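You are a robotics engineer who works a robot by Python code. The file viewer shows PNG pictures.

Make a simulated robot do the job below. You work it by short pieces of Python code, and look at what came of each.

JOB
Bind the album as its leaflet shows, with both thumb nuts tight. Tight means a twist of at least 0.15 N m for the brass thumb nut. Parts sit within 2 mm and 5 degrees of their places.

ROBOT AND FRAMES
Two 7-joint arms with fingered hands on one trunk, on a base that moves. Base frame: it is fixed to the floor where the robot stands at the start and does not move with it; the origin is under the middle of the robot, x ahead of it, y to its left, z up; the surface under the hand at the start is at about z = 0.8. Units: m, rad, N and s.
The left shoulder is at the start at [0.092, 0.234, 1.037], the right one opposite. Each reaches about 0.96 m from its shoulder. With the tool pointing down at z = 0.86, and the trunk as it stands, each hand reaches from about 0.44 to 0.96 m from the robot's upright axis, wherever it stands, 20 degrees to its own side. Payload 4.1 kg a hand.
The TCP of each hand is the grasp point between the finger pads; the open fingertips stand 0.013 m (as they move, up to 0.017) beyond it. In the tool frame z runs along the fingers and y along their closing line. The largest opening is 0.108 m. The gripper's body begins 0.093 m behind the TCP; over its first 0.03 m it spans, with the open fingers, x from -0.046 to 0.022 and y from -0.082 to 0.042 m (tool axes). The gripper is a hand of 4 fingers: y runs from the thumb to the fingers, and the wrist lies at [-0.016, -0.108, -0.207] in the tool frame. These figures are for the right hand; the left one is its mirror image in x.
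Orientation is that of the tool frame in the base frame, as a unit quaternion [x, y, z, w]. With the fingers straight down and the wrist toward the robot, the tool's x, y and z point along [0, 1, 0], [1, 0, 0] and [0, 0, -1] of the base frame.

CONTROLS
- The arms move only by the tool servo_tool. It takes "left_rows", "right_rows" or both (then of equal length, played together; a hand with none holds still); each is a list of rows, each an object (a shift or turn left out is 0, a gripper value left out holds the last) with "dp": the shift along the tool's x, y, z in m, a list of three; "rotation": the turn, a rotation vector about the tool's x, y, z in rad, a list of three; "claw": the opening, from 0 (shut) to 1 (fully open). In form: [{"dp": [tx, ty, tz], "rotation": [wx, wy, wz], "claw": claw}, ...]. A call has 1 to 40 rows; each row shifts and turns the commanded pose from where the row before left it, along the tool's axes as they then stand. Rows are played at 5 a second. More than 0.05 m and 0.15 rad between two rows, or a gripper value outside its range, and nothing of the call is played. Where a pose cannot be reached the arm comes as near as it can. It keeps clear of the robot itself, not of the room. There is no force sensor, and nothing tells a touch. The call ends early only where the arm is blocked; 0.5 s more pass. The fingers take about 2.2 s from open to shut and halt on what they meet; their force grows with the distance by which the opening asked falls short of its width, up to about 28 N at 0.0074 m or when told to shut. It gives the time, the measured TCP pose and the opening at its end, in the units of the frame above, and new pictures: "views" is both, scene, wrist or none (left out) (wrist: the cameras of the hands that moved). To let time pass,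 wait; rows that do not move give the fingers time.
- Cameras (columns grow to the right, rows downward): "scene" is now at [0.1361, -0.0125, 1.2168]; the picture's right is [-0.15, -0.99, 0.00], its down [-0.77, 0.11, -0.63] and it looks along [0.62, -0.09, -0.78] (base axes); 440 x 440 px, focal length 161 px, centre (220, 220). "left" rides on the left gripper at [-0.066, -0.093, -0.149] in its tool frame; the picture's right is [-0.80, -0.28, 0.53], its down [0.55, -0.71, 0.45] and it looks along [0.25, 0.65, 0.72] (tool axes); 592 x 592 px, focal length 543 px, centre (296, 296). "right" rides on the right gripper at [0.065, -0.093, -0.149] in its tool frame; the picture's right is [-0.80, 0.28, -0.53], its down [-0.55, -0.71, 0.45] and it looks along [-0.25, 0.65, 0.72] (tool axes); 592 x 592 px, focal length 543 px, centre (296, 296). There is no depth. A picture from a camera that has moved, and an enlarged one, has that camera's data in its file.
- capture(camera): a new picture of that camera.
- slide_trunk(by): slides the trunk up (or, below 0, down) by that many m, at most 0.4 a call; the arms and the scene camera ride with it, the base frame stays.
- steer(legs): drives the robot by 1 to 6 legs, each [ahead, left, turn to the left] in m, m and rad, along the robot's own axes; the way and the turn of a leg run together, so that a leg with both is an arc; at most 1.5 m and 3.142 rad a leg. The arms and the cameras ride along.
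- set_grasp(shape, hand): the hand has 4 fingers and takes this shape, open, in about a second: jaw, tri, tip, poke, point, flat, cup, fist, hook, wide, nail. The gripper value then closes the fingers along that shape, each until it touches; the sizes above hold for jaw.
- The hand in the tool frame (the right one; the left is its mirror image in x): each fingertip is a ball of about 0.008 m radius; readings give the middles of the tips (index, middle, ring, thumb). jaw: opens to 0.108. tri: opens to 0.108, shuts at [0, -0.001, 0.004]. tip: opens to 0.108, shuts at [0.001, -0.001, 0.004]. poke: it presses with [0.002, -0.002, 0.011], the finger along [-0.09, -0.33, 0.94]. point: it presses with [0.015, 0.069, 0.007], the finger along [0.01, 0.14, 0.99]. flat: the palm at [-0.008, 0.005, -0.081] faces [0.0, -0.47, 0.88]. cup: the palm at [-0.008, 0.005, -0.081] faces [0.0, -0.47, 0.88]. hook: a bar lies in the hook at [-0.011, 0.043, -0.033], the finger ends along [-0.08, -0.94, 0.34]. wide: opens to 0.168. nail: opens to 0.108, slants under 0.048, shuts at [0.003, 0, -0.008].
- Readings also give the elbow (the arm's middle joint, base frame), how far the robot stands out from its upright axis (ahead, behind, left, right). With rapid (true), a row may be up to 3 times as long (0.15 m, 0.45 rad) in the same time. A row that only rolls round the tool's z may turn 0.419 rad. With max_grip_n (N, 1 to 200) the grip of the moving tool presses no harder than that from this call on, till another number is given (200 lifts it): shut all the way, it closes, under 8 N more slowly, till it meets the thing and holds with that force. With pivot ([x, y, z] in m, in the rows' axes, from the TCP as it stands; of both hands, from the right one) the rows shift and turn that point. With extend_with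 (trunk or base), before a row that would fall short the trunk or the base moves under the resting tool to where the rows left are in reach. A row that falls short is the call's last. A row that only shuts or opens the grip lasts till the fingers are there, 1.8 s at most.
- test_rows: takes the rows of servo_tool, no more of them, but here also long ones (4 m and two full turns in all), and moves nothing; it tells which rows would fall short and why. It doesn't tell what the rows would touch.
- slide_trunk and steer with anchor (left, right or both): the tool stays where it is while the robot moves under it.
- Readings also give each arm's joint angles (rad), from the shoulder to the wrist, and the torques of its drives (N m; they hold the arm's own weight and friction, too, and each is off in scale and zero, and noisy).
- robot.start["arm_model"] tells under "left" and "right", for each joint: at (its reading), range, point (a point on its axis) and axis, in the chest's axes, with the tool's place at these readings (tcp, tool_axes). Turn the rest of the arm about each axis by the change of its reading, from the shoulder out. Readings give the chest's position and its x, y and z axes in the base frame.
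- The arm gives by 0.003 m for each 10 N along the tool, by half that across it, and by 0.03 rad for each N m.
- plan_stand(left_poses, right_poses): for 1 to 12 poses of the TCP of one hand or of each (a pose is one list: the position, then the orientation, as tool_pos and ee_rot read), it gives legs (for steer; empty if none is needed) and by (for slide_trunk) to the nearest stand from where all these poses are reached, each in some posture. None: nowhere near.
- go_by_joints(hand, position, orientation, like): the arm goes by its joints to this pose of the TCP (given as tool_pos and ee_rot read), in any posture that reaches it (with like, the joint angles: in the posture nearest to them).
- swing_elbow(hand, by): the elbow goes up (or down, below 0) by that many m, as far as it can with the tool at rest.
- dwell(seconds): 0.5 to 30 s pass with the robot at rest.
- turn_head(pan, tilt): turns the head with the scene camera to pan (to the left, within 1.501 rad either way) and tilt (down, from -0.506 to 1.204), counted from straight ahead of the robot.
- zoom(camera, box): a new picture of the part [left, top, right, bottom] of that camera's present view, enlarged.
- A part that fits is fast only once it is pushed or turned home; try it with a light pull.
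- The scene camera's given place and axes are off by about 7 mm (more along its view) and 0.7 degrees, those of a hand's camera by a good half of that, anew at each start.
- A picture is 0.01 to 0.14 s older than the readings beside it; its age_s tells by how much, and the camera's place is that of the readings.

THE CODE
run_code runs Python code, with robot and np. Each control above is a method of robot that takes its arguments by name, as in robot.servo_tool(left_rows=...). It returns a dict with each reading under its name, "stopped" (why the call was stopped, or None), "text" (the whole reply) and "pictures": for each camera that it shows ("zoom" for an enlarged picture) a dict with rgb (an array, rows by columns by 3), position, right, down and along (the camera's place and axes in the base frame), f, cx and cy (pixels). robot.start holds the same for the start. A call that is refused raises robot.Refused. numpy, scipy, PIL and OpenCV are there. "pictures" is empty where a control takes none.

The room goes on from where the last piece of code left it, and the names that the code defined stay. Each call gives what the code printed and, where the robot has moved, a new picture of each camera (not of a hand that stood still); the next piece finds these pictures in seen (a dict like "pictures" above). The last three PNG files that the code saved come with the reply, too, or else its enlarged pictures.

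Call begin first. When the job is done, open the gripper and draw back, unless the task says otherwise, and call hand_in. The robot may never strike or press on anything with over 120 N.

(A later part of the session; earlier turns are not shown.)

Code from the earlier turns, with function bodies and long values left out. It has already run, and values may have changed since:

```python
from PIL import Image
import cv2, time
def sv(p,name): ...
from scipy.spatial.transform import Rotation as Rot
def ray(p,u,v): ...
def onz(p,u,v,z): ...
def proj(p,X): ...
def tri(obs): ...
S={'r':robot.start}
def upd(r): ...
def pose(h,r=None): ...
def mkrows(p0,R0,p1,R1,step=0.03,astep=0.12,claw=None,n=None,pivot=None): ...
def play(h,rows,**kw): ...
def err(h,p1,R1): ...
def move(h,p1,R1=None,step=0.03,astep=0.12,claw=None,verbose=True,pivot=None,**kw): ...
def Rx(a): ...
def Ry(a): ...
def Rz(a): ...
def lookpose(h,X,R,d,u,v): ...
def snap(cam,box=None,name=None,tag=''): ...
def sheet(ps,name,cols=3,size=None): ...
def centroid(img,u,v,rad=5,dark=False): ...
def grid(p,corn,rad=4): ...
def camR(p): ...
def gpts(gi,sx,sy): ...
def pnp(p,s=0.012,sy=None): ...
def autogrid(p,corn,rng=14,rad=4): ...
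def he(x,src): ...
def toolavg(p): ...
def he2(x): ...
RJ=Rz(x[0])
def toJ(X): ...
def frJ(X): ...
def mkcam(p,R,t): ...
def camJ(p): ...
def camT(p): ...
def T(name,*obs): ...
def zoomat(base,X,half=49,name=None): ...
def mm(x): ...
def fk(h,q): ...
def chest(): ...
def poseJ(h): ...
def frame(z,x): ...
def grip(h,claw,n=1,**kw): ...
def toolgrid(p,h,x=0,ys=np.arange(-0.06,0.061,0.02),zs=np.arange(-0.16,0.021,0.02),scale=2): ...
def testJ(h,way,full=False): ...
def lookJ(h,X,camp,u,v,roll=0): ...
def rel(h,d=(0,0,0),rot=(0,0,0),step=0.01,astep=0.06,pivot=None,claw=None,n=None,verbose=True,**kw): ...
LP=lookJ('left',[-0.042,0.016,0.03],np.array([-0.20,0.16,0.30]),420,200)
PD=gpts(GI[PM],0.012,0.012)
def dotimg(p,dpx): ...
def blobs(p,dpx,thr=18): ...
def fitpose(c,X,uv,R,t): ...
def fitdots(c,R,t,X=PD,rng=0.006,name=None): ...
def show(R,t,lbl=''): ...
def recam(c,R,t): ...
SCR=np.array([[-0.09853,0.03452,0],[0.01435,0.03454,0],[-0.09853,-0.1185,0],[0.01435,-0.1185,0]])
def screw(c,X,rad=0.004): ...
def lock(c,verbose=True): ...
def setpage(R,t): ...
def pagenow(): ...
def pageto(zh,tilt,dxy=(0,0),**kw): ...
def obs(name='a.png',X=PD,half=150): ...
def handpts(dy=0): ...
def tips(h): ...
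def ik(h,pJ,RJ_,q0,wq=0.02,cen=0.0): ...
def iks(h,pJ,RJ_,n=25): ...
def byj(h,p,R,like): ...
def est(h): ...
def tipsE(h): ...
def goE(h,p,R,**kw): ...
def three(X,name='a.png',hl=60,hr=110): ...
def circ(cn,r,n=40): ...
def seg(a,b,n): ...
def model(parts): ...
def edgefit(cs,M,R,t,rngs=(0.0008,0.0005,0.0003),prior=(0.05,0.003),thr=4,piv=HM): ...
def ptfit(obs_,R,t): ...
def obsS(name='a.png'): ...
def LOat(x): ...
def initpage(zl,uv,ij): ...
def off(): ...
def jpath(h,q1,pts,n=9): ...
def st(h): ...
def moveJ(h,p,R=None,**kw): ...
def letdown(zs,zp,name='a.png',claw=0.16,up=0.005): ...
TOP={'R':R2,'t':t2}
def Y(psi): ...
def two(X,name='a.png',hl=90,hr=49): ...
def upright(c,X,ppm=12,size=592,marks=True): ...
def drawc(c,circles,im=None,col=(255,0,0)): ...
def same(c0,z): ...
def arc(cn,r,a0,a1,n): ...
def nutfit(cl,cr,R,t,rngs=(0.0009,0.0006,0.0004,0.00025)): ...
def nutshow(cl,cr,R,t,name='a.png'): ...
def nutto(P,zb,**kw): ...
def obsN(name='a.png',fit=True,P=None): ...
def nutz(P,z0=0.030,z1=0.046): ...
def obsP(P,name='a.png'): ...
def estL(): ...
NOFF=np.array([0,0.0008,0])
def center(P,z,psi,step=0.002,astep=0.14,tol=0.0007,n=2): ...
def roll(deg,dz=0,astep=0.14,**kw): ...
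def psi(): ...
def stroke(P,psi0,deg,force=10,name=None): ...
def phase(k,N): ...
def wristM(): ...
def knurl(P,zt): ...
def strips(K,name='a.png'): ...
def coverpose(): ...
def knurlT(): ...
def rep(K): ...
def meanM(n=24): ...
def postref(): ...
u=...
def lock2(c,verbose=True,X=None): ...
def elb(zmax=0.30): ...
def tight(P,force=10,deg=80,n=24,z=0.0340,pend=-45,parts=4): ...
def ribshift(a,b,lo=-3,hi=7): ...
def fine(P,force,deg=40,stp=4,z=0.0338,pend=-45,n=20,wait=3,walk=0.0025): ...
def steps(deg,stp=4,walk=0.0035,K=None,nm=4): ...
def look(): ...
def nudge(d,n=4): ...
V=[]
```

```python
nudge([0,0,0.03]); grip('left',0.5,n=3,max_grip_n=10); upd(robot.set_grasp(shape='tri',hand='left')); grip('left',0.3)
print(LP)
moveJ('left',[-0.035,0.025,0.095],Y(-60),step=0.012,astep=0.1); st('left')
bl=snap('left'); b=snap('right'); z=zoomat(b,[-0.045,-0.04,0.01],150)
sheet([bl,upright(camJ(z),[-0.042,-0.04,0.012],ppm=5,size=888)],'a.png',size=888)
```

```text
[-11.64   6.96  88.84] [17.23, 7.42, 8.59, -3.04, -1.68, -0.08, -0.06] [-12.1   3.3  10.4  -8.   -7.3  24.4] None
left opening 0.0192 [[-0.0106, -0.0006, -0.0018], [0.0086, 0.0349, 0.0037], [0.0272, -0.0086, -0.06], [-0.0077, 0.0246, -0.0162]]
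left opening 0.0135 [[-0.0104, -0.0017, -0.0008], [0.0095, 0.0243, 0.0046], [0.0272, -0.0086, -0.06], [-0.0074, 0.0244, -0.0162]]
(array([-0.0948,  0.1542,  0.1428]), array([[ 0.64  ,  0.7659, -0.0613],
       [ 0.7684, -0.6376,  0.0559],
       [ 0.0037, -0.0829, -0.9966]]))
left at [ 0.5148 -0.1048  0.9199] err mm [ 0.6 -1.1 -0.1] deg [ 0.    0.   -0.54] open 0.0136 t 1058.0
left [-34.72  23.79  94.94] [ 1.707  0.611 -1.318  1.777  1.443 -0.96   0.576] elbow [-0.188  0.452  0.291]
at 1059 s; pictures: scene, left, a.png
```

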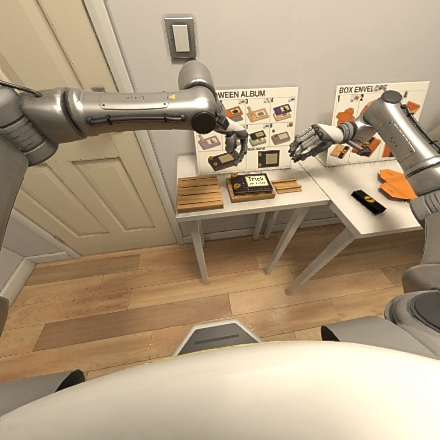

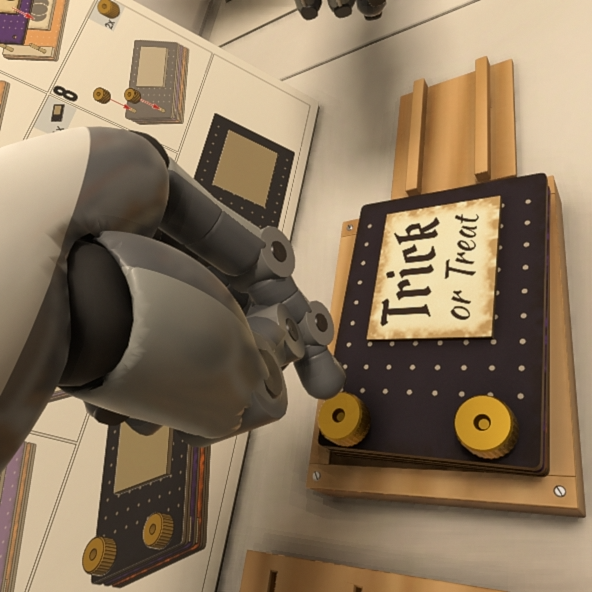

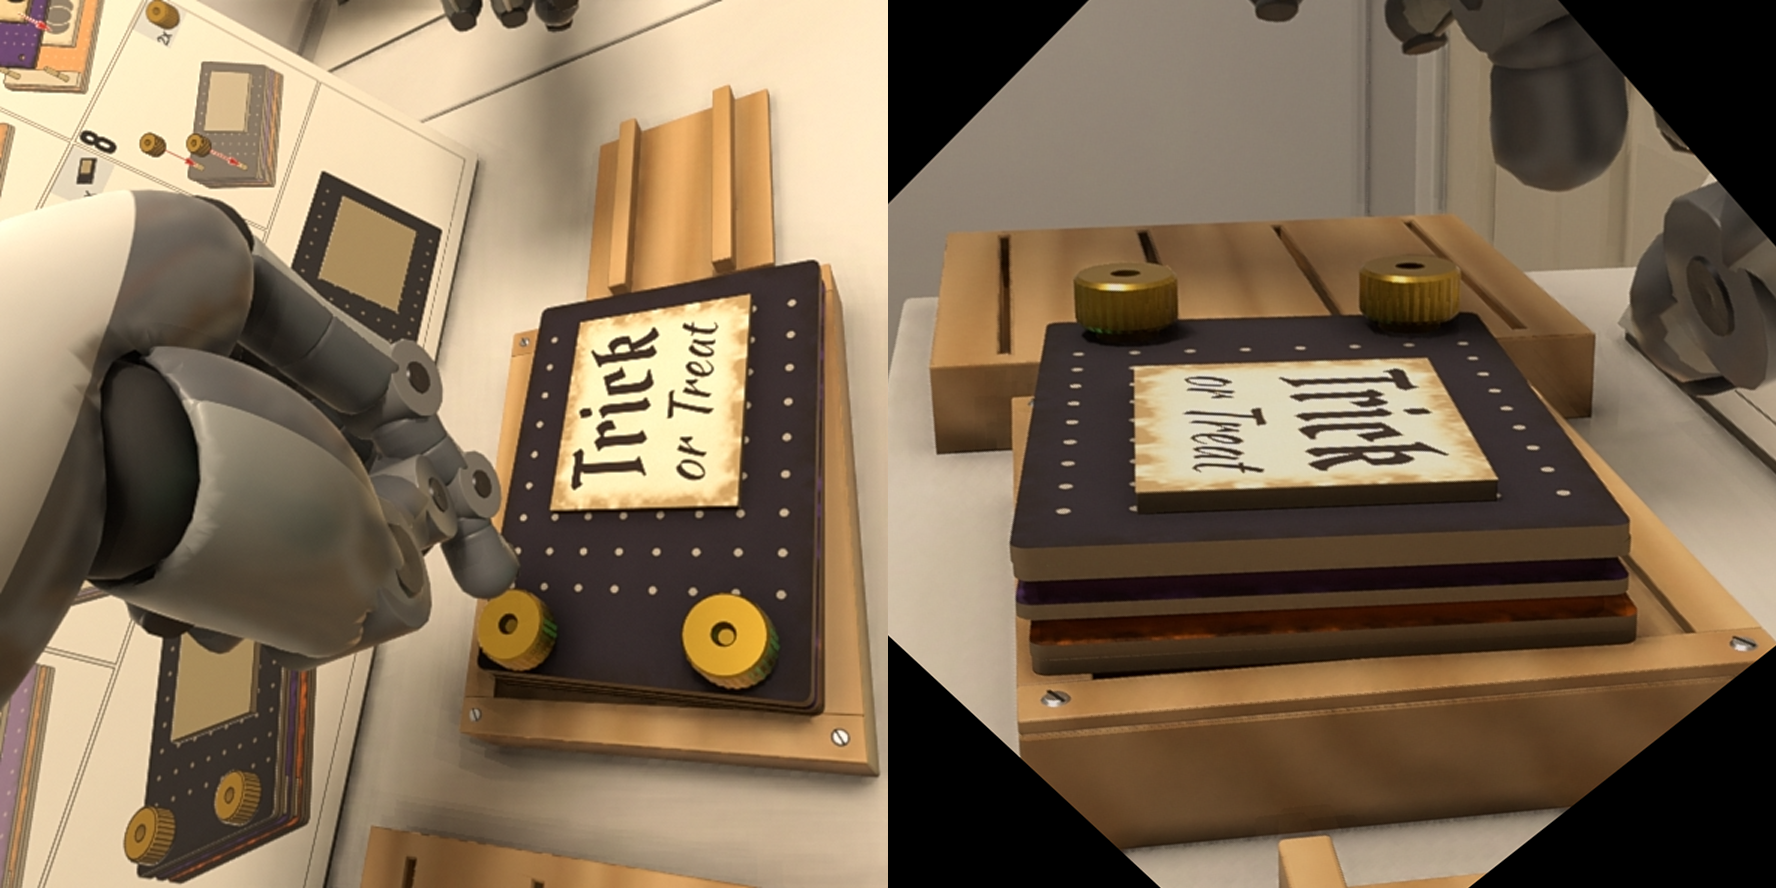

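```python
moveJ('left',[-0.045,0.06,0.12],Y(-60),step=0.012,astep=0.1)
grip('left',1.0,n=2,max_grip_n=200)
for sh in ('jaw','hook','poke','flat'):
    ft=np.array(S['r']['left_fingertips'])
    if ft[3,1]<-0.02 and ft[0,1]>0.02: break
    r=upd(robot.set_grasp(shape=sh,hand='left')); upd(robot.dwell(seconds=1)); print(sh,S['r']['left_fingertips'])
```

```text
left at [ 0.4958 -0.0729  0.9456] err mm [ 0.2 -0.5  0.6] deg [-0.15  0.06  0.04] open 0.0139 t 1061.8
left opening 0.0215 [[-0.0168, 0.015, 0.0069], [0.0091, 0.0627, 0.0035], [0.0272, -0.0086, -0.06], [-0.0083, 0.0276, -0.0114]]
jaw [[-0.0173, 0.0157, 0.0078], [0.0102, 0.0615, 0.0034], [0.0271, 0.0621, 0.0002], [-0.0073, 0.0274, -0.0108]]
hook [[-0.0086, 0.0504, -0.013], [0.011, 0.0396, -0.0108], [0.0309, 0.0336, -0.017], [-0.0111, 0.0431, -0.02]]
poke [[-0.003, 0.0004, 0.0031], [0.01, -0.0046, -0.0513], [0.0274, -0.0078, -0.06], [-0.0055, -0.0031, -0.0435]]
flat [[-0.0119, 0.101, -0.0226], [0.0111, 0.115, -0.021], [0.0342, 0.1052, -0.0262], [-0.0134, 0.0535, -0.0305]]
at 1077 s; pictures: scene, left
```

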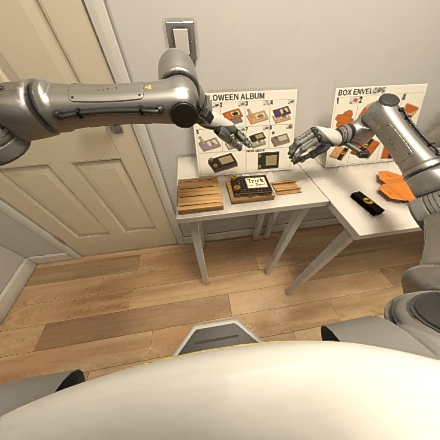

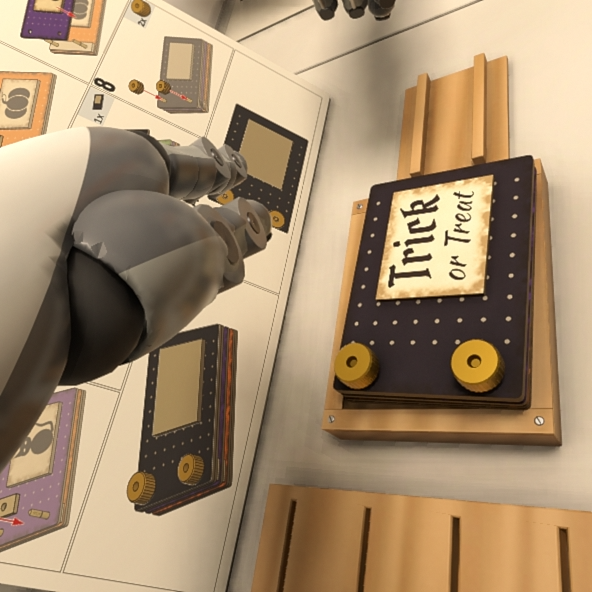

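```python
bl=snap('left'); zl=zoomat(bl,[-0.045,-0.04,0.01],160); cl=lock(camJ(zl))
b=snap('right'); zr=zoomat(b,[-0.045,-0.04,0.01],150); cr=lock(camJ(zr))
print(mm(PD.min(0)),mm(PD.max(0)),TOP)
sheet([zl,zr],'a.png')
upd(robot.set_grasp(shape='tri',hand='left')); upd(robot.dwell(seconds=1)); print(S['r']['left_fingertips']); grip('left',0.3)
```

```text
screws 3 corr [-0.78  0.78 -0.13] res [-0.03  0.07  0.13  0.01 -0.1  -0.1 ]
screws 1 corr [0.74 0.06 0.13] res [0.01 0.01]
[-84. -96.   0.] [-0. -0.  0.] {'R': array([[ 1.    , -0.0042, -0.0013],
       [ 0.0042,  1.    , -0.0012],
       [ 0.0013,  0.0012,  1.    ]]), 't': array([0.0004, 0.0008, 0.0189])}
[[-0.0102, 0.062, 0.0046], [0.0092, 0.0619, 0.0038], [0.0277, -0.008, -0.0595], [0.0071, -0.0605, 0.0018]]
left opening 0.0323 [[-0.0084, 0.0239, 0.0033], [0.01, 0.024, 0.0035], [0.0267, -0.0079, -0.0592], [0.0022, -0.0245, 0.0032]]
at 1081 s; pictures: scene, left, a.png
```

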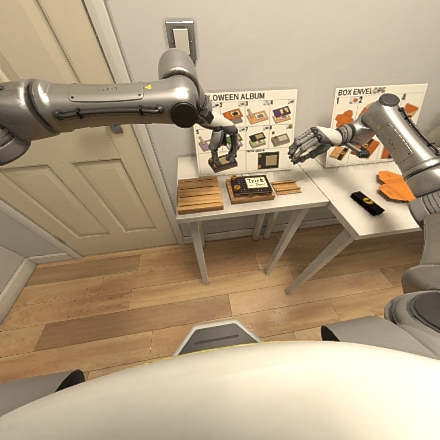

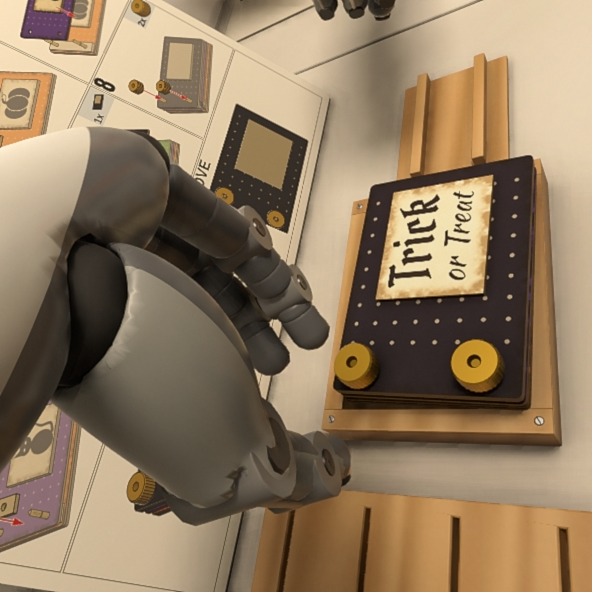

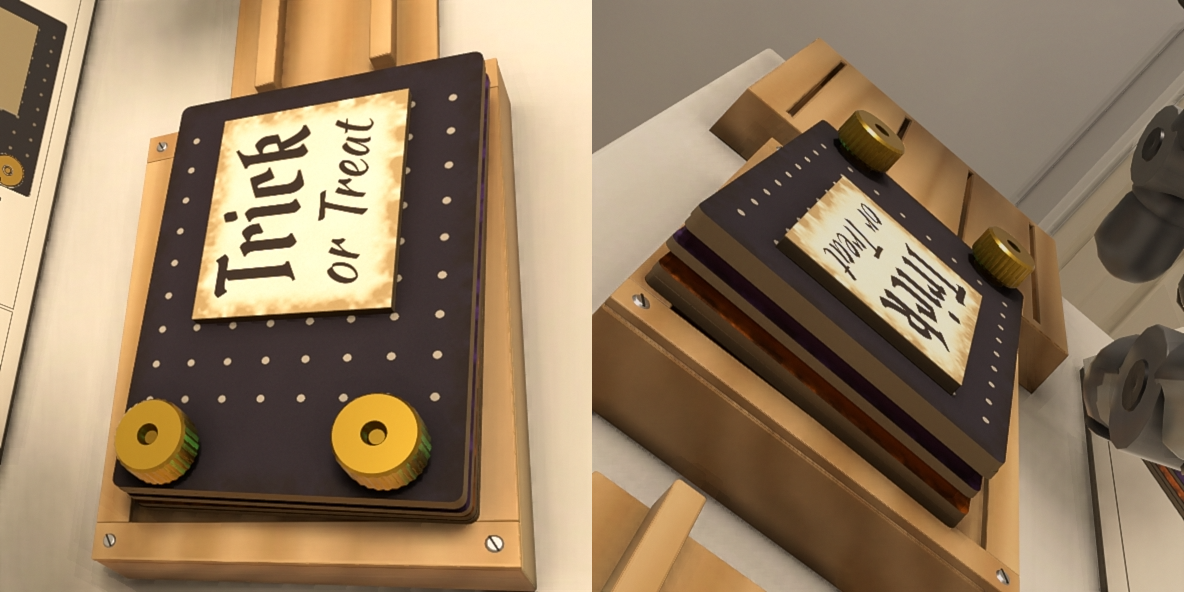

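```python
TOP0=dict(R=TOP['R'].copy(),t=TOP['t'].copy())
X=np.array([[0,0,0],[-0.084,0,0],[-0.084,-0.096,0],[0,-0.096,0],[-0.036,0,0]]); uv=np.array([[150,399],[436,396],[453,97],[196,141],[260,399.]])
R,t,e=fitpose(cl,X,uv,TOP['R'],TOP['t']); show(R,t,'init'); print(np.round(e,1))
R,t,n,e=fitdots(cl,R,t,rng=0.001,name='a.png'); show(R,t,'left'); print(n,e)
TOP['R'],TOP['t']=R,t
R2,t2,n,e=fitdots(cr,R,t,rng=0.002); show(R2,t2,'right'); print(n,e)
CO=np.array([[0.006,0.028,0],[-0.090,0.028,0],[-0.090,-0.112,0],[0.006,-0.112,0]])
print(mm((CO-[0,0,0.0215])@R.T+t))
# pocket outline
sheet([drawc(cl,[np.vstack([np.linspace(CO[i],CO[(i+1)%4],80) for i in range(4)]),np.vstack([np.linspace(CO[i],CO[(i+1)%4],80) for i in range(4)])@R.T+t]),drawc(cr,[np.vstack([np.linspace(CO[i],CO[(i+1)%4],80) for i in range(4)])])],'b.png',size=888)
```

```text
init HB [-14.81  13.31  21.12] HF [-78.69  17.28  21.05] rpy [-0.34 -0.06 -3.56]
[0.6 0.2 0.  0.1 1.1]
left HB [-14.48  13.15  20.49] HF [-78.35  17.3   20.65] rpy [-0.45  0.14 -3.72]
28 0.06544326367008374
right HB [-14.19  12.78  21.14] HF [-78.05  16.99  21.26] rpy [-0.45  0.11 -3.77]
25 0.2022993546600484
[[   2.2    23.92   -1.14]
 [ -93.6    30.15   -0.9 ]
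 [-102.68 -109.55    0.19]
 [  -6.88 -115.78   -0.05]]
at 1081 s; pictures: a.png, b.png
```

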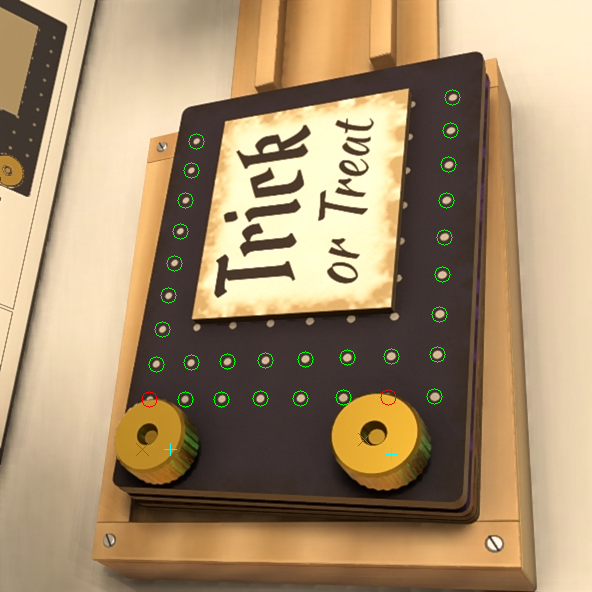

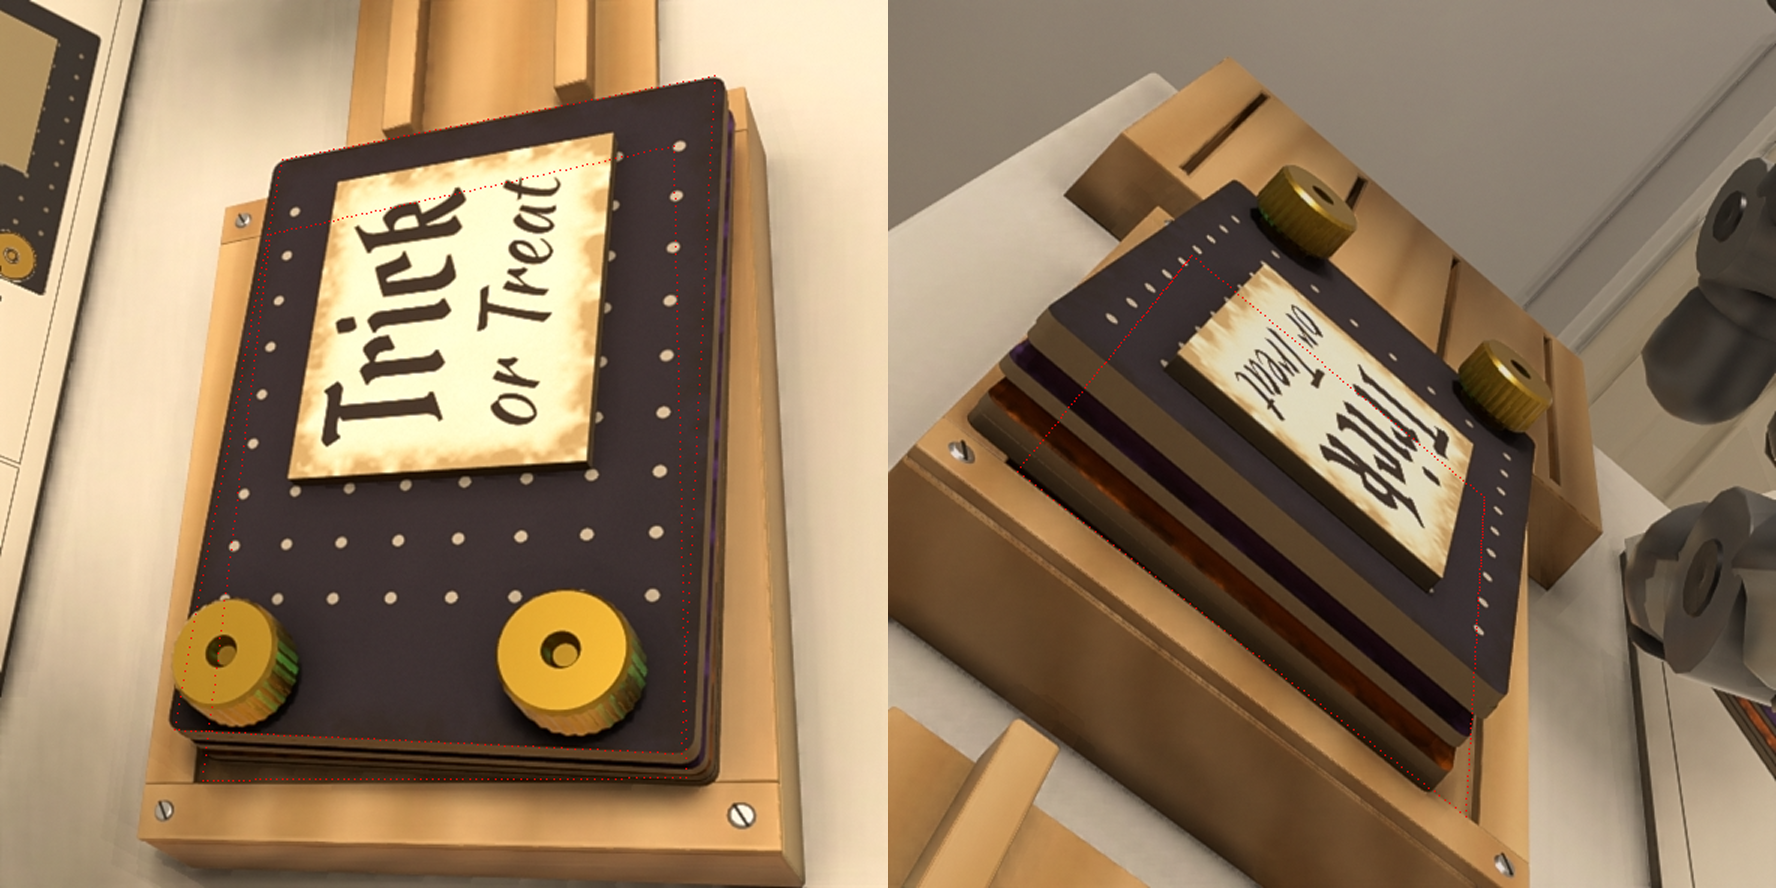

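```python
NBcov=TOP0['R'].T@(np.array([-0.0092,0.0169,0.0325])-TOP0['t']); NFcov=TOP0['R'].T@(np.array([-0.0737,0.0167,0.0325])-TOP0['t'])
def nutpos(c): return TOP['R']@c+TOP['t']
def track(name=None):
    bl=snap('left'); cl=lock(camJ(bl)); R,t,n,e=fitdots(cl,TOP['R'],TOP['t'],rng=0.004); show(R,t,'left %d %.2f'%(n,e))
    b=snap('right'); zr=zoomat(b,[-0.045,-0.04,0.01],150); cr=lock(camJ(zr),False); R2,t2,n2,e2=fitdots(cr,R,t,rng=0.003); show(R2,t2,'right %d %.2f'%(n2,e2))
    if n>=10: TOP['R'],TOP['t']=R,t
    if name: sheet([bl,upright(cr,[-0.042,-0.04,0.012],ppm=5,size=888)],name,size=888)
P=nutpos(NBcov); print(mm(P))
goE('left',np.r_[P[:2],0.06]-Y(-75)@NOFF,Y(-75),step=0.012,astep=0.1)
center(P,0.048,-75); center(P,P[2]+0.0012,-75)
track('a.png')
```

```text
[-13.93  13.36  34.12]
left J [-13.22  14.72  59.14] err [1.4 0.1 0.2] [0.22 0.25 0.6 ] open 0.0328 t 1083.1
centred: off [-0.23 -0.04 -0.  ] rot [-0.09 -0.08  0.03]
centred: off [0.69 0.07 0.2 ] rot [-0.13 -0.12  0.02]
no screws
left 24 0.13 HB [-14.22  11.48  20.49] HF [-78.08  15.74  20.59] rpy [-0.57  0.09 -3.81]
right 24 0.29 HB [-14.15  12.96  21.1 ] HF [-78.01  17.14  21.23] rpy [-0.44  0.11 -3.74]
at 1087 s; pictures: scene, left, a.png
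```

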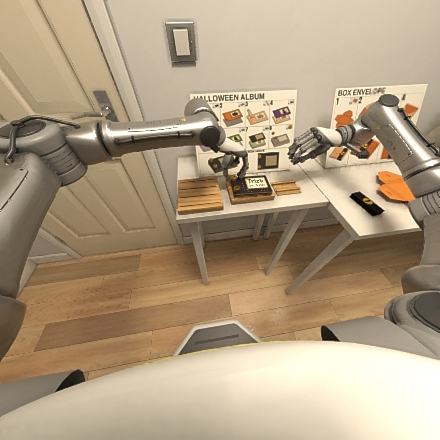

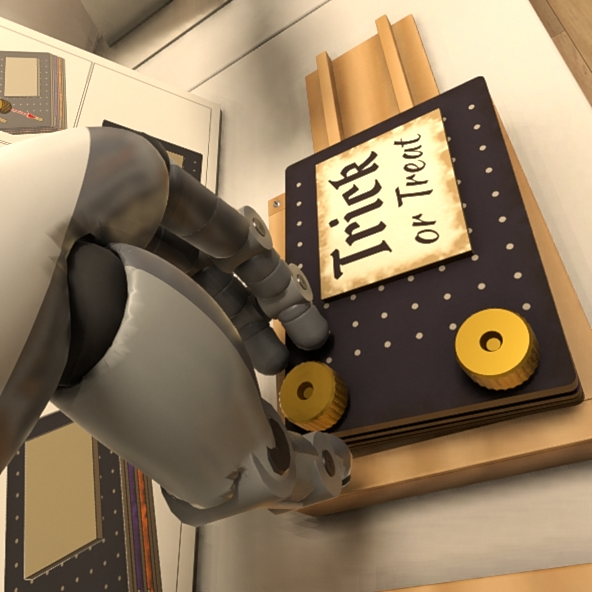

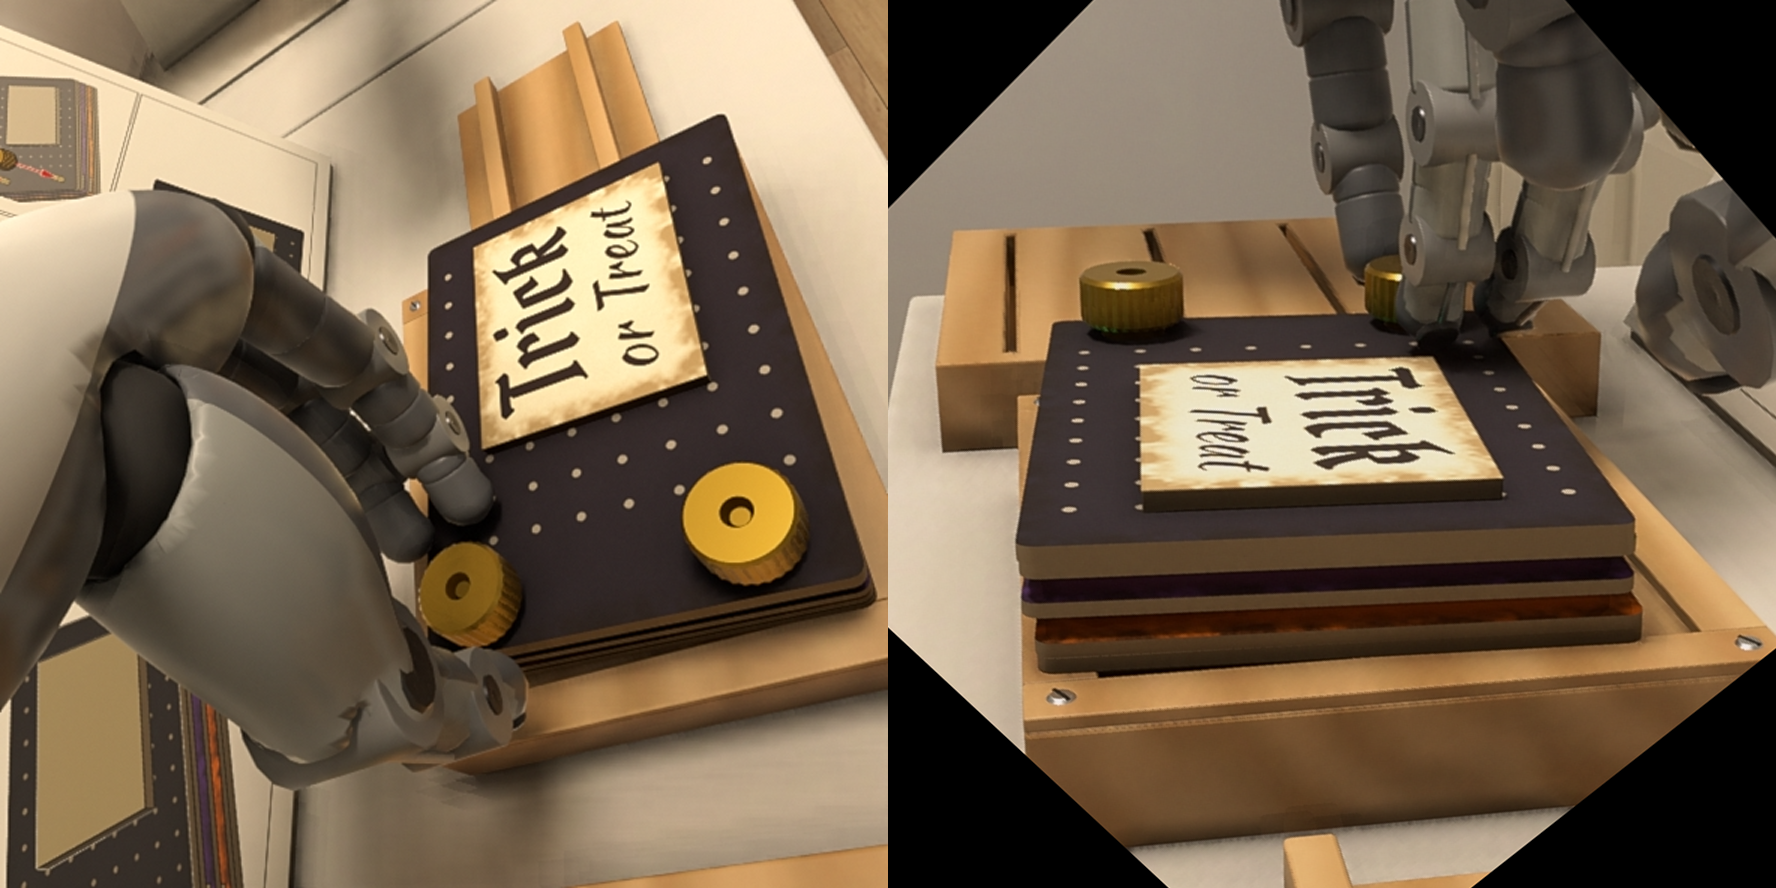

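```python
def track(name=None):
    b=snap('right'); zr=zoomat(b,[-0.045,-0.04,0.01],150); cr=lock(camJ(zr),False); R,t,n,e=fitdots(cr,TOP['R'],TOP['t'],rng=0.004); show(R,t,'right %d %.2f'%(n,e))
    if n>=12: TOP['R'],TOP['t']=R,t
    if name: sheet([snap('left'),upright(cr,[-0.042,-0.04,0.012],ppm=5,size=888)],name,size=888)
def moveA(d,yaw=0,**kw):
    piv=nutpos(NBcov); r=rel('left',d,(0,0,yaw),pivot=piv,step=0.0007,astep=0.012,verbose=False,**kw)
    Rr=Rz(yaw); TOP['R'],TOP['t']=Rr@TOP['R'],Rr@(TOP['t']-piv)+piv+np.array(d); print(S['r']['left_joint torques'])
track()
grip('left',0.0,max_grip_n=7); upd(robot.dwell(seconds=1)); track()
moveA([0.0005,0.0015,0],1.8); track()
moveA([0.0005,0.0015,0],1.8); track('a.png')
```

```text
right 24 0.27 HB [-14.14  12.98  21.09] HF [-78.    17.15  21.21] rpy [-0.44  0.11 -3.74]
left opening 0.0149 [[-0.0083, 0.0137, 0.0039], [0.008, 0.0131, 0.0042], [0.0264, -0.0084, -0.0642], [0.0001, -0.0173, 0.0035]]
right 23 0.22 HB [-14.43  13.31  21.13] HF [-78.3   17.35  21.2 ] rpy [-0.46  0.06 -3.62]
[19.78, 6.11, 9.99, -1.04, -1.12, 0.62, -0.22]
right 21 0.15 HB [-13.92  14.65  21.01] HF [-77.86  17.41  21.29] rpy [-0.54  0.25 -2.47]
[18.4, 6.63, 10.32, -0.74, -1.31, 0.74, -0.16]
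right 21 0.14 HB [-13.5   15.53  21.03] HF [-77.45  18.    21.68] rpy [-0.19  0.58 -2.2 ]
at 1092 s; pictures: scene, left, a.png
```

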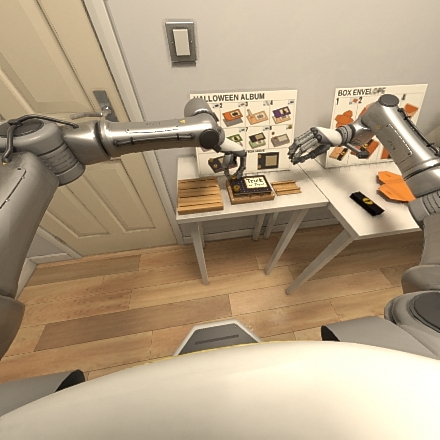

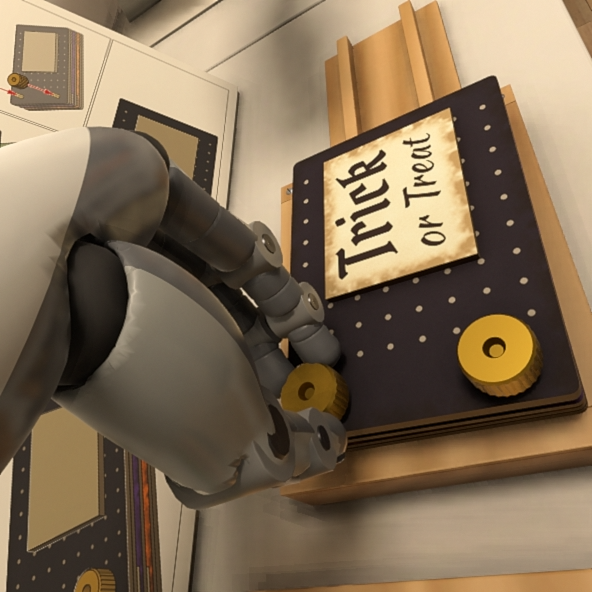

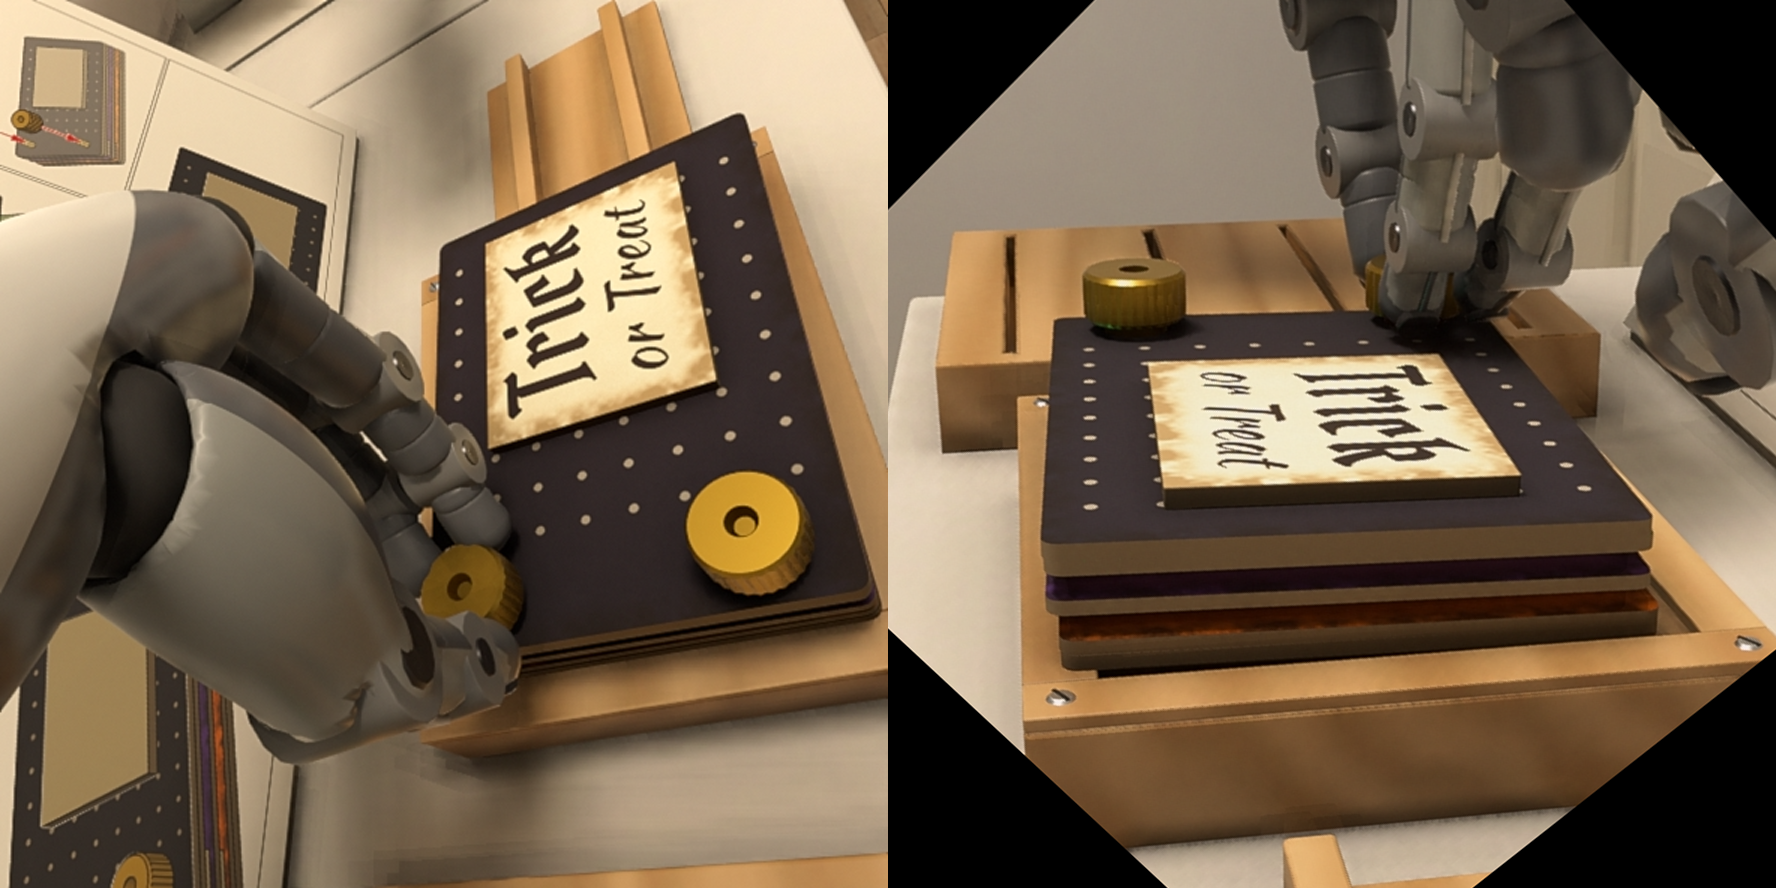

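```python
moveA([0.0008,0.0003,0],1.8); track()
y=Rot.from_matrix(TOP['R']).as_euler('xyz',degrees=True)[2]
moveA([0.0008,0.0,0],min(2,-y)); track('a.png')
```

```text
[18.64, 6.1, 9.94, -1.05, -1.22, 0.72, -0.2]
right 21 0.15 HB [-16.08  18.11  21.39] HF [-80.07  19.16  21.33] rpy [-0.4  -0.05 -0.94]
[19.09, 6.17, 10.79, -2.23, -1.39, 0.9, -0.18]
right 21 0.12 HB [-16.05  18.78  21.48] HF [-80.05  19.23  21.4 ] rpy [-0.38 -0.08 -0.4 ]
at 1093 s; pictures: scene, a.png
```

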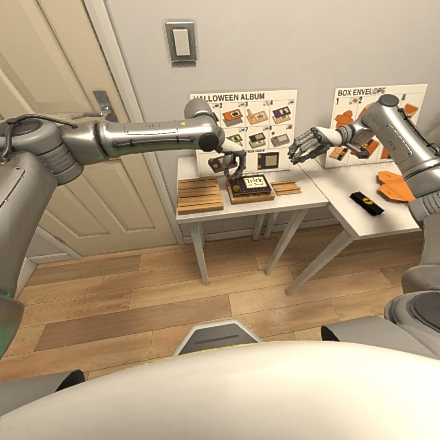

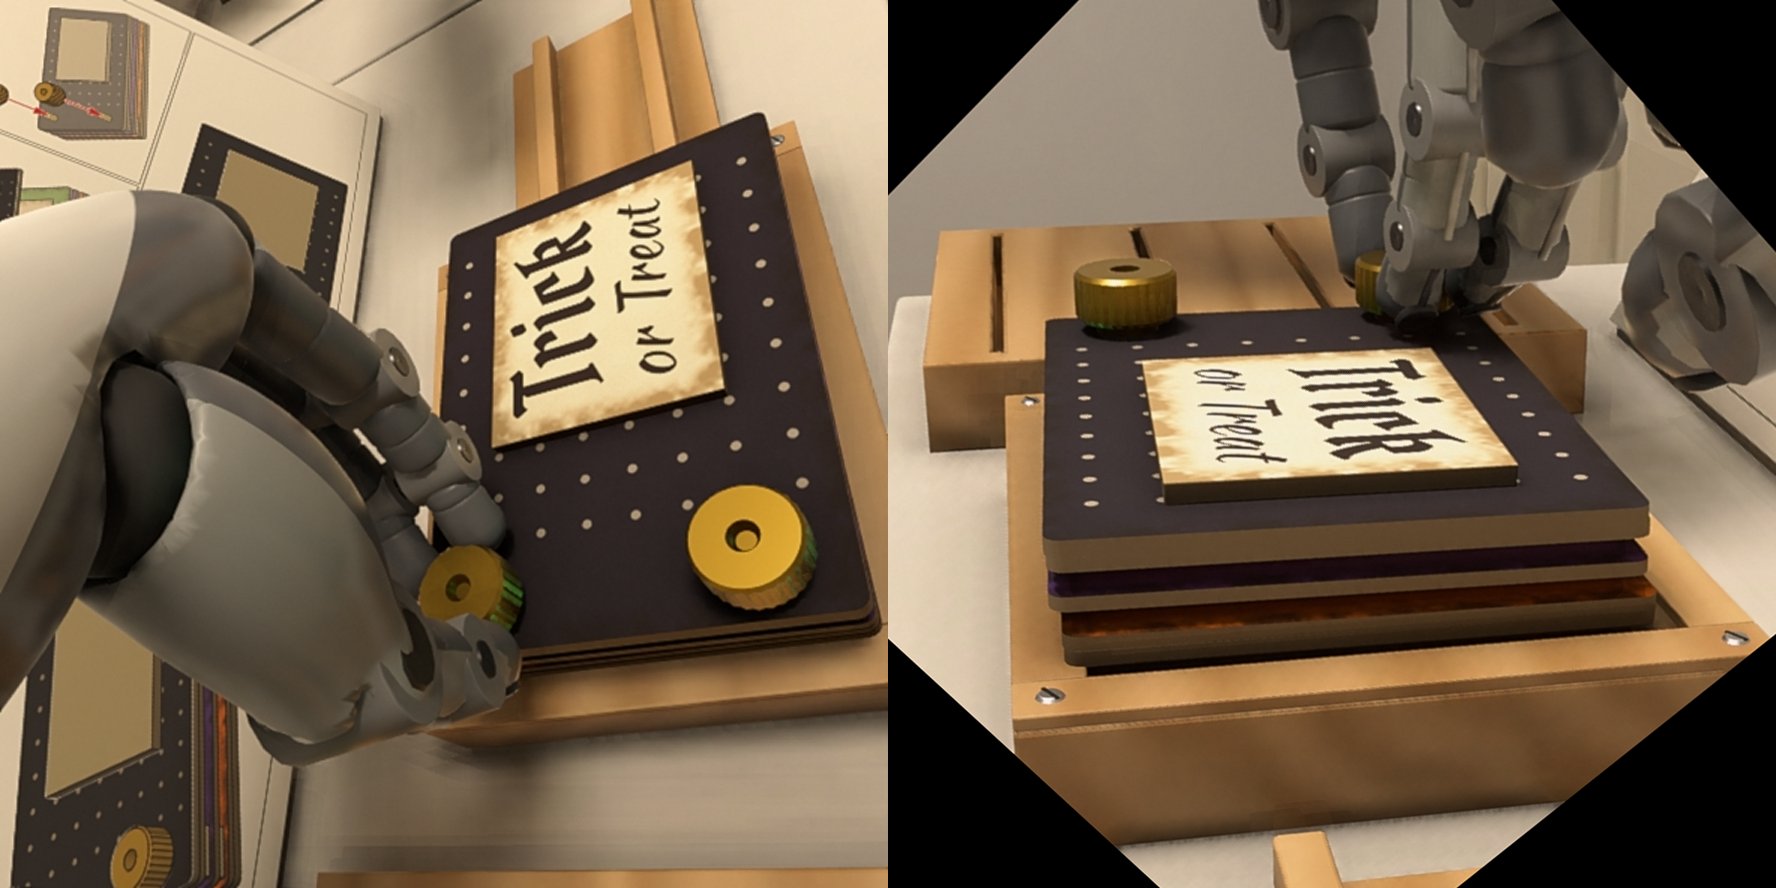

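```python
b=snap('right'); zr=zoomat(b,[-0.045,-0.04,0.01],170); c0=camJ(zr)
print([ (None if (u:=screw(c0,X)) is None else np.round(u,1), proj(c0,X).round(1)) for X in SCR])
cr=lock(c0)
im=c0['rgb'].copy()
for X in SCR:
    u,v=proj(c0,X); cv2.drawMarker(im,(int(u),int(v)),(255,0,0),cv2.MARKER_CROSS,8,1)
Image.fromarray(im).resize((1184,1184)).save('a.png')
```

```text
[(array([183.2, 176.2]), array([176.9, 169.3])), (None, array([375.8, 334. ])), (array([ 51.5, 300.9]), array([ 54.5, 303.1])), (array([371.4, 544.3]), array([372.5, 545.8]))]
screws 3 corr [ 6.49 -2.2   0.66] res [-0.98 -0.99  0.87  0.3  -0.19  0.42]
at 1093 s; pictures: a.png
```

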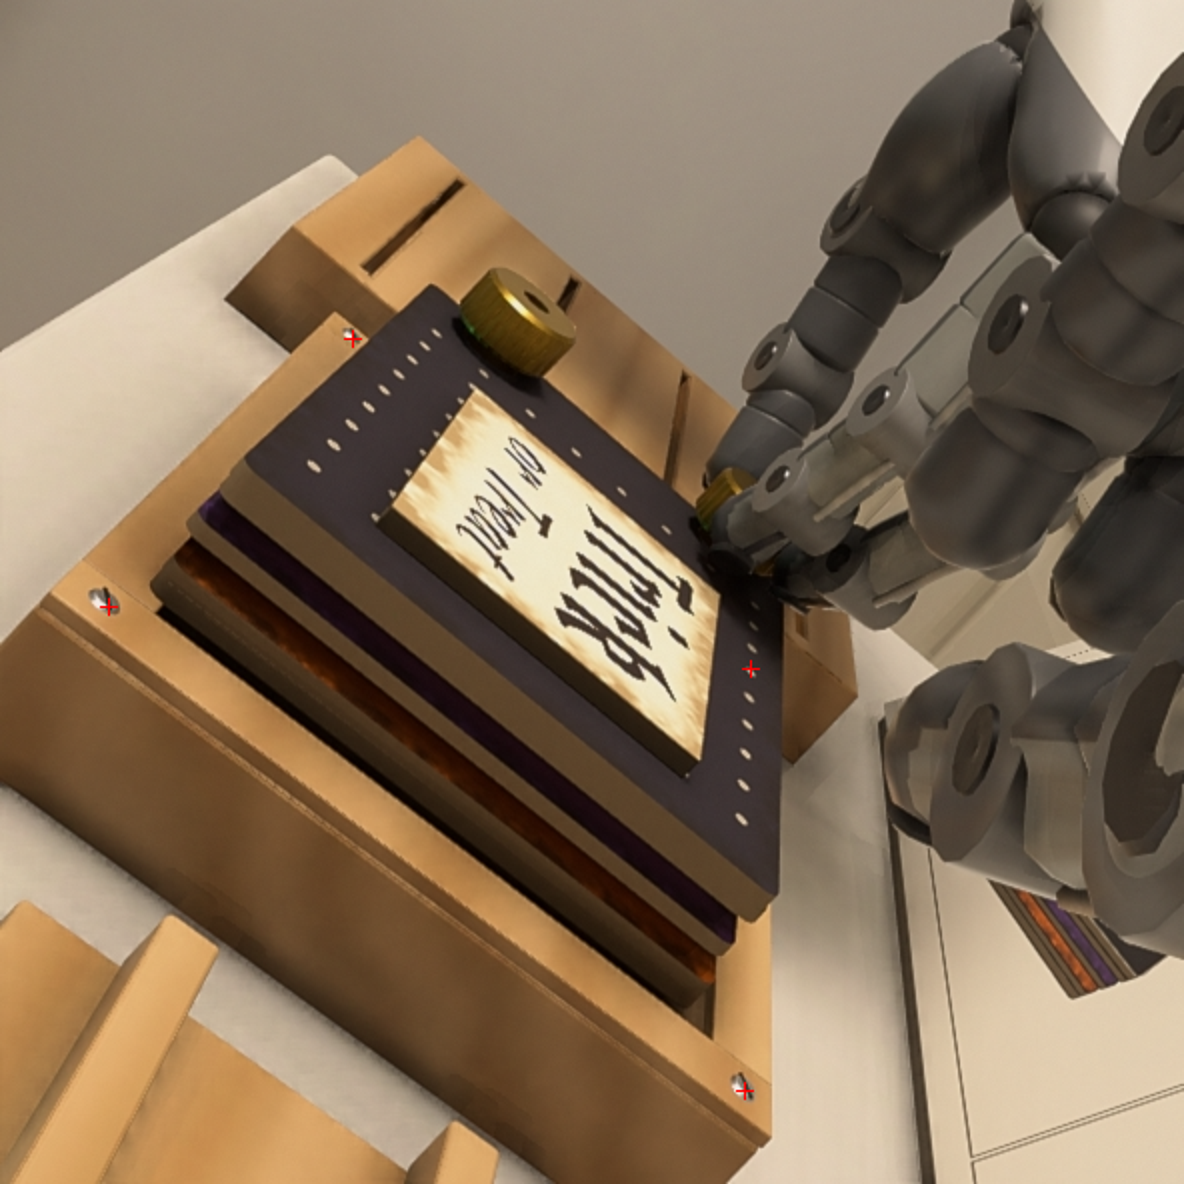

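```python
def lockS(c,idx=(2,3),verbose=False):
    global SCR
    S0=SCR; SCR=[S0[i] for i in idx]
    try: return lock(c,verbose)
    finally: SCR=S0
def track(name=None):
    b=snap('right'); zr=zoomat(b,[-0.045,-0.04,0.01],170); cr=lockS(camJ(zr)); R,t,n,e=fitdots(cr,TOP['R'],TOP['t'],rng=0.005); show(R,t,'right %d %.2f'%(n,e))
    if n>=12: TOP['R'],TOP['t']=R,t
    if name: sheet([snap('left'),upright(cr,[-0.042,-0.04,0.012],ppm=5,size=888)],name,size=888)
track()
bl=snap('left'); zl=zoomat(bl,[-0.05,-0.04,0.01],220); cl=lockS(camJ(zl),(2,),True); R,t,n,e=fitdots(cl,TOP['R'],TOP['t'],rng=0.004); show(R,t,'left %d %.2f'%(n,e))
```

```text
right 22 0.14 HB [-12.48  17.68  20.57] HF [-76.45  19.56  20.7 ] rpy [-0.46  0.12 -1.68]
screws 1 corr [ 0.84  0.28 -0.29] res [-0.01  0.01]
left 25 0.32 HB [-12.29  16.65  20.05] HF [-76.26  18.62  20.16] rpy [-0.56  0.1  -1.76]
at 1093 s; pictures: 2119_zoom.png, 2121_zoom.png
```

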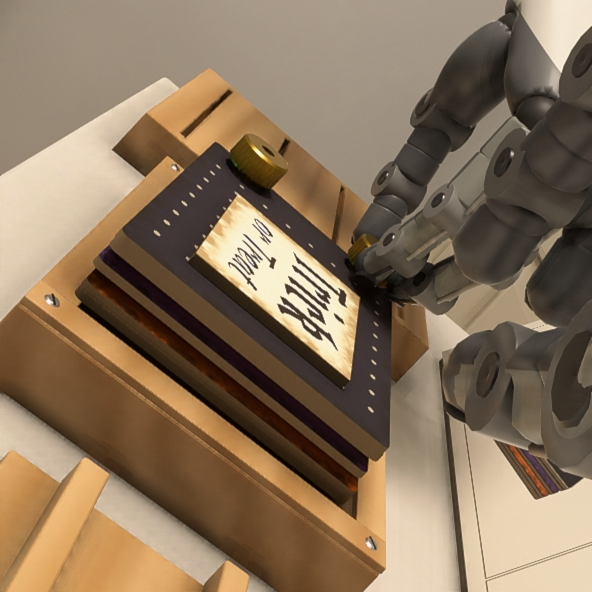

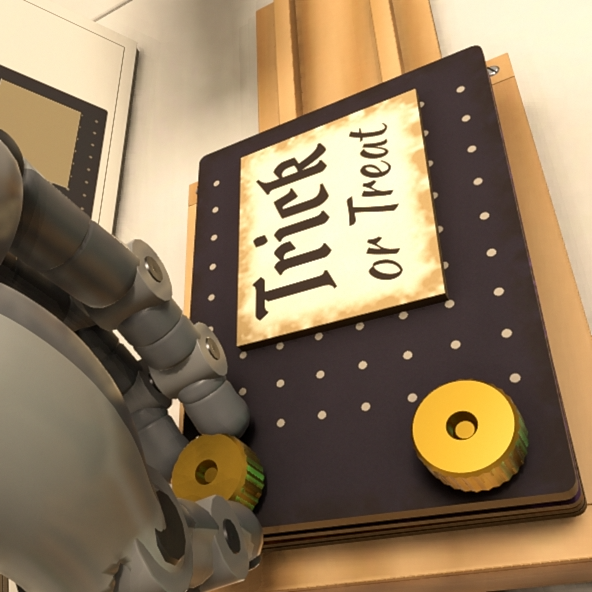

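```python
moveA([0,0,0],-3.5); track()
grip('left',0.29); track()
rel('left',[0,0,0.035],step=0.008); track()
C=TOP['R']@[-0.042,-0.048,0]+TOP['t']; yaw=Rot.from_matrix(TOP['R']).as_euler('xyz',degrees=True)[2]; print(mm(C),yaw)
if testJ('left',[([-0.03,-0.01,0.075],Y(-35)),([C[0],C[1],0.07],Y(yaw)),([C[0],C[1],0.017],Y(yaw))]):
    moveJ('left',[-0.03,-0.01,0.075],Y(-35),step=0.012,astep=0.1); moveJ('left',[C[0],C[1],0.065],Y(yaw),step=0.012,astep=0.1)
    upd(robot.set_grasp(shape='jaw',hand='left')); upd(robot.dwell(seconds=1)); st('left'); print(S['r']['left_fingertips'])
    track('a.png')
```

```text
[18.57, 5.87, 10.41, -1.34, -1.08, 0.64, -0.21]
right 22 0.15 HB [-11.44  18.01  20.56] HF [-75.41  20.01  20.67] rpy [-0.45  0.1  -1.79]
left opening 0.028 [[-0.0092, 0.0247, 0.005], [0.01, 0.0234, 0.0048], [0.0275, -0.0077, -0.0598], [0.0019, -0.0241, 0.0036]]
right 23 0.16 HB [-11.37  17.73  20.65] HF [-75.34  19.77  20.77] rpy [-0.44  0.11 -1.83]
left J [-10.39  18.42  69.94] err [-1.3  0.3 -0.8] [ 0.   -0.11 -0.  ] open 0.0281 t 1097.7
right 23 0.12 HB [-11.41  17.69  20.62] HF [-75.38  19.71  20.75] rpy [-0.46  0.11 -1.81]
[-45.41 -45.26  21.19] -1.8070234170352415
[2, 4, 5] every row is in reach
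left at [ 0.5275 -0.1363  0.9008] err mm [-0.5 -0.   0.8] deg [-0.19 -0.13  0.15] open 0.0281 t 1099.6
left at [ 0.5222 -0.1743  0.8896] err mm [ 0.2 -0.  -0.4] deg [-0.12 -0.34 -0.43] open 0.0281 t 1101.3
left [-45.2  -45.53  64.54] [ 1.815  0.274 -1.456  1.658  1.127 -1.464  1.792] elbow [-0.191  0.319  0.298]
[[-0.009, 0.0601, 0.0041], [0.0102, 0.0611, 0.0046], [0.0278, 0.0616, -0.0012], [0.007, -0.0608, 0.002]]
right 24 0.13 HB [-11.36  17.78  20.55] HF [-75.32  19.85  20.67] rpy [-0.46  0.11 -1.85]
at 1103 s; pictures: scene, left, a.png
```

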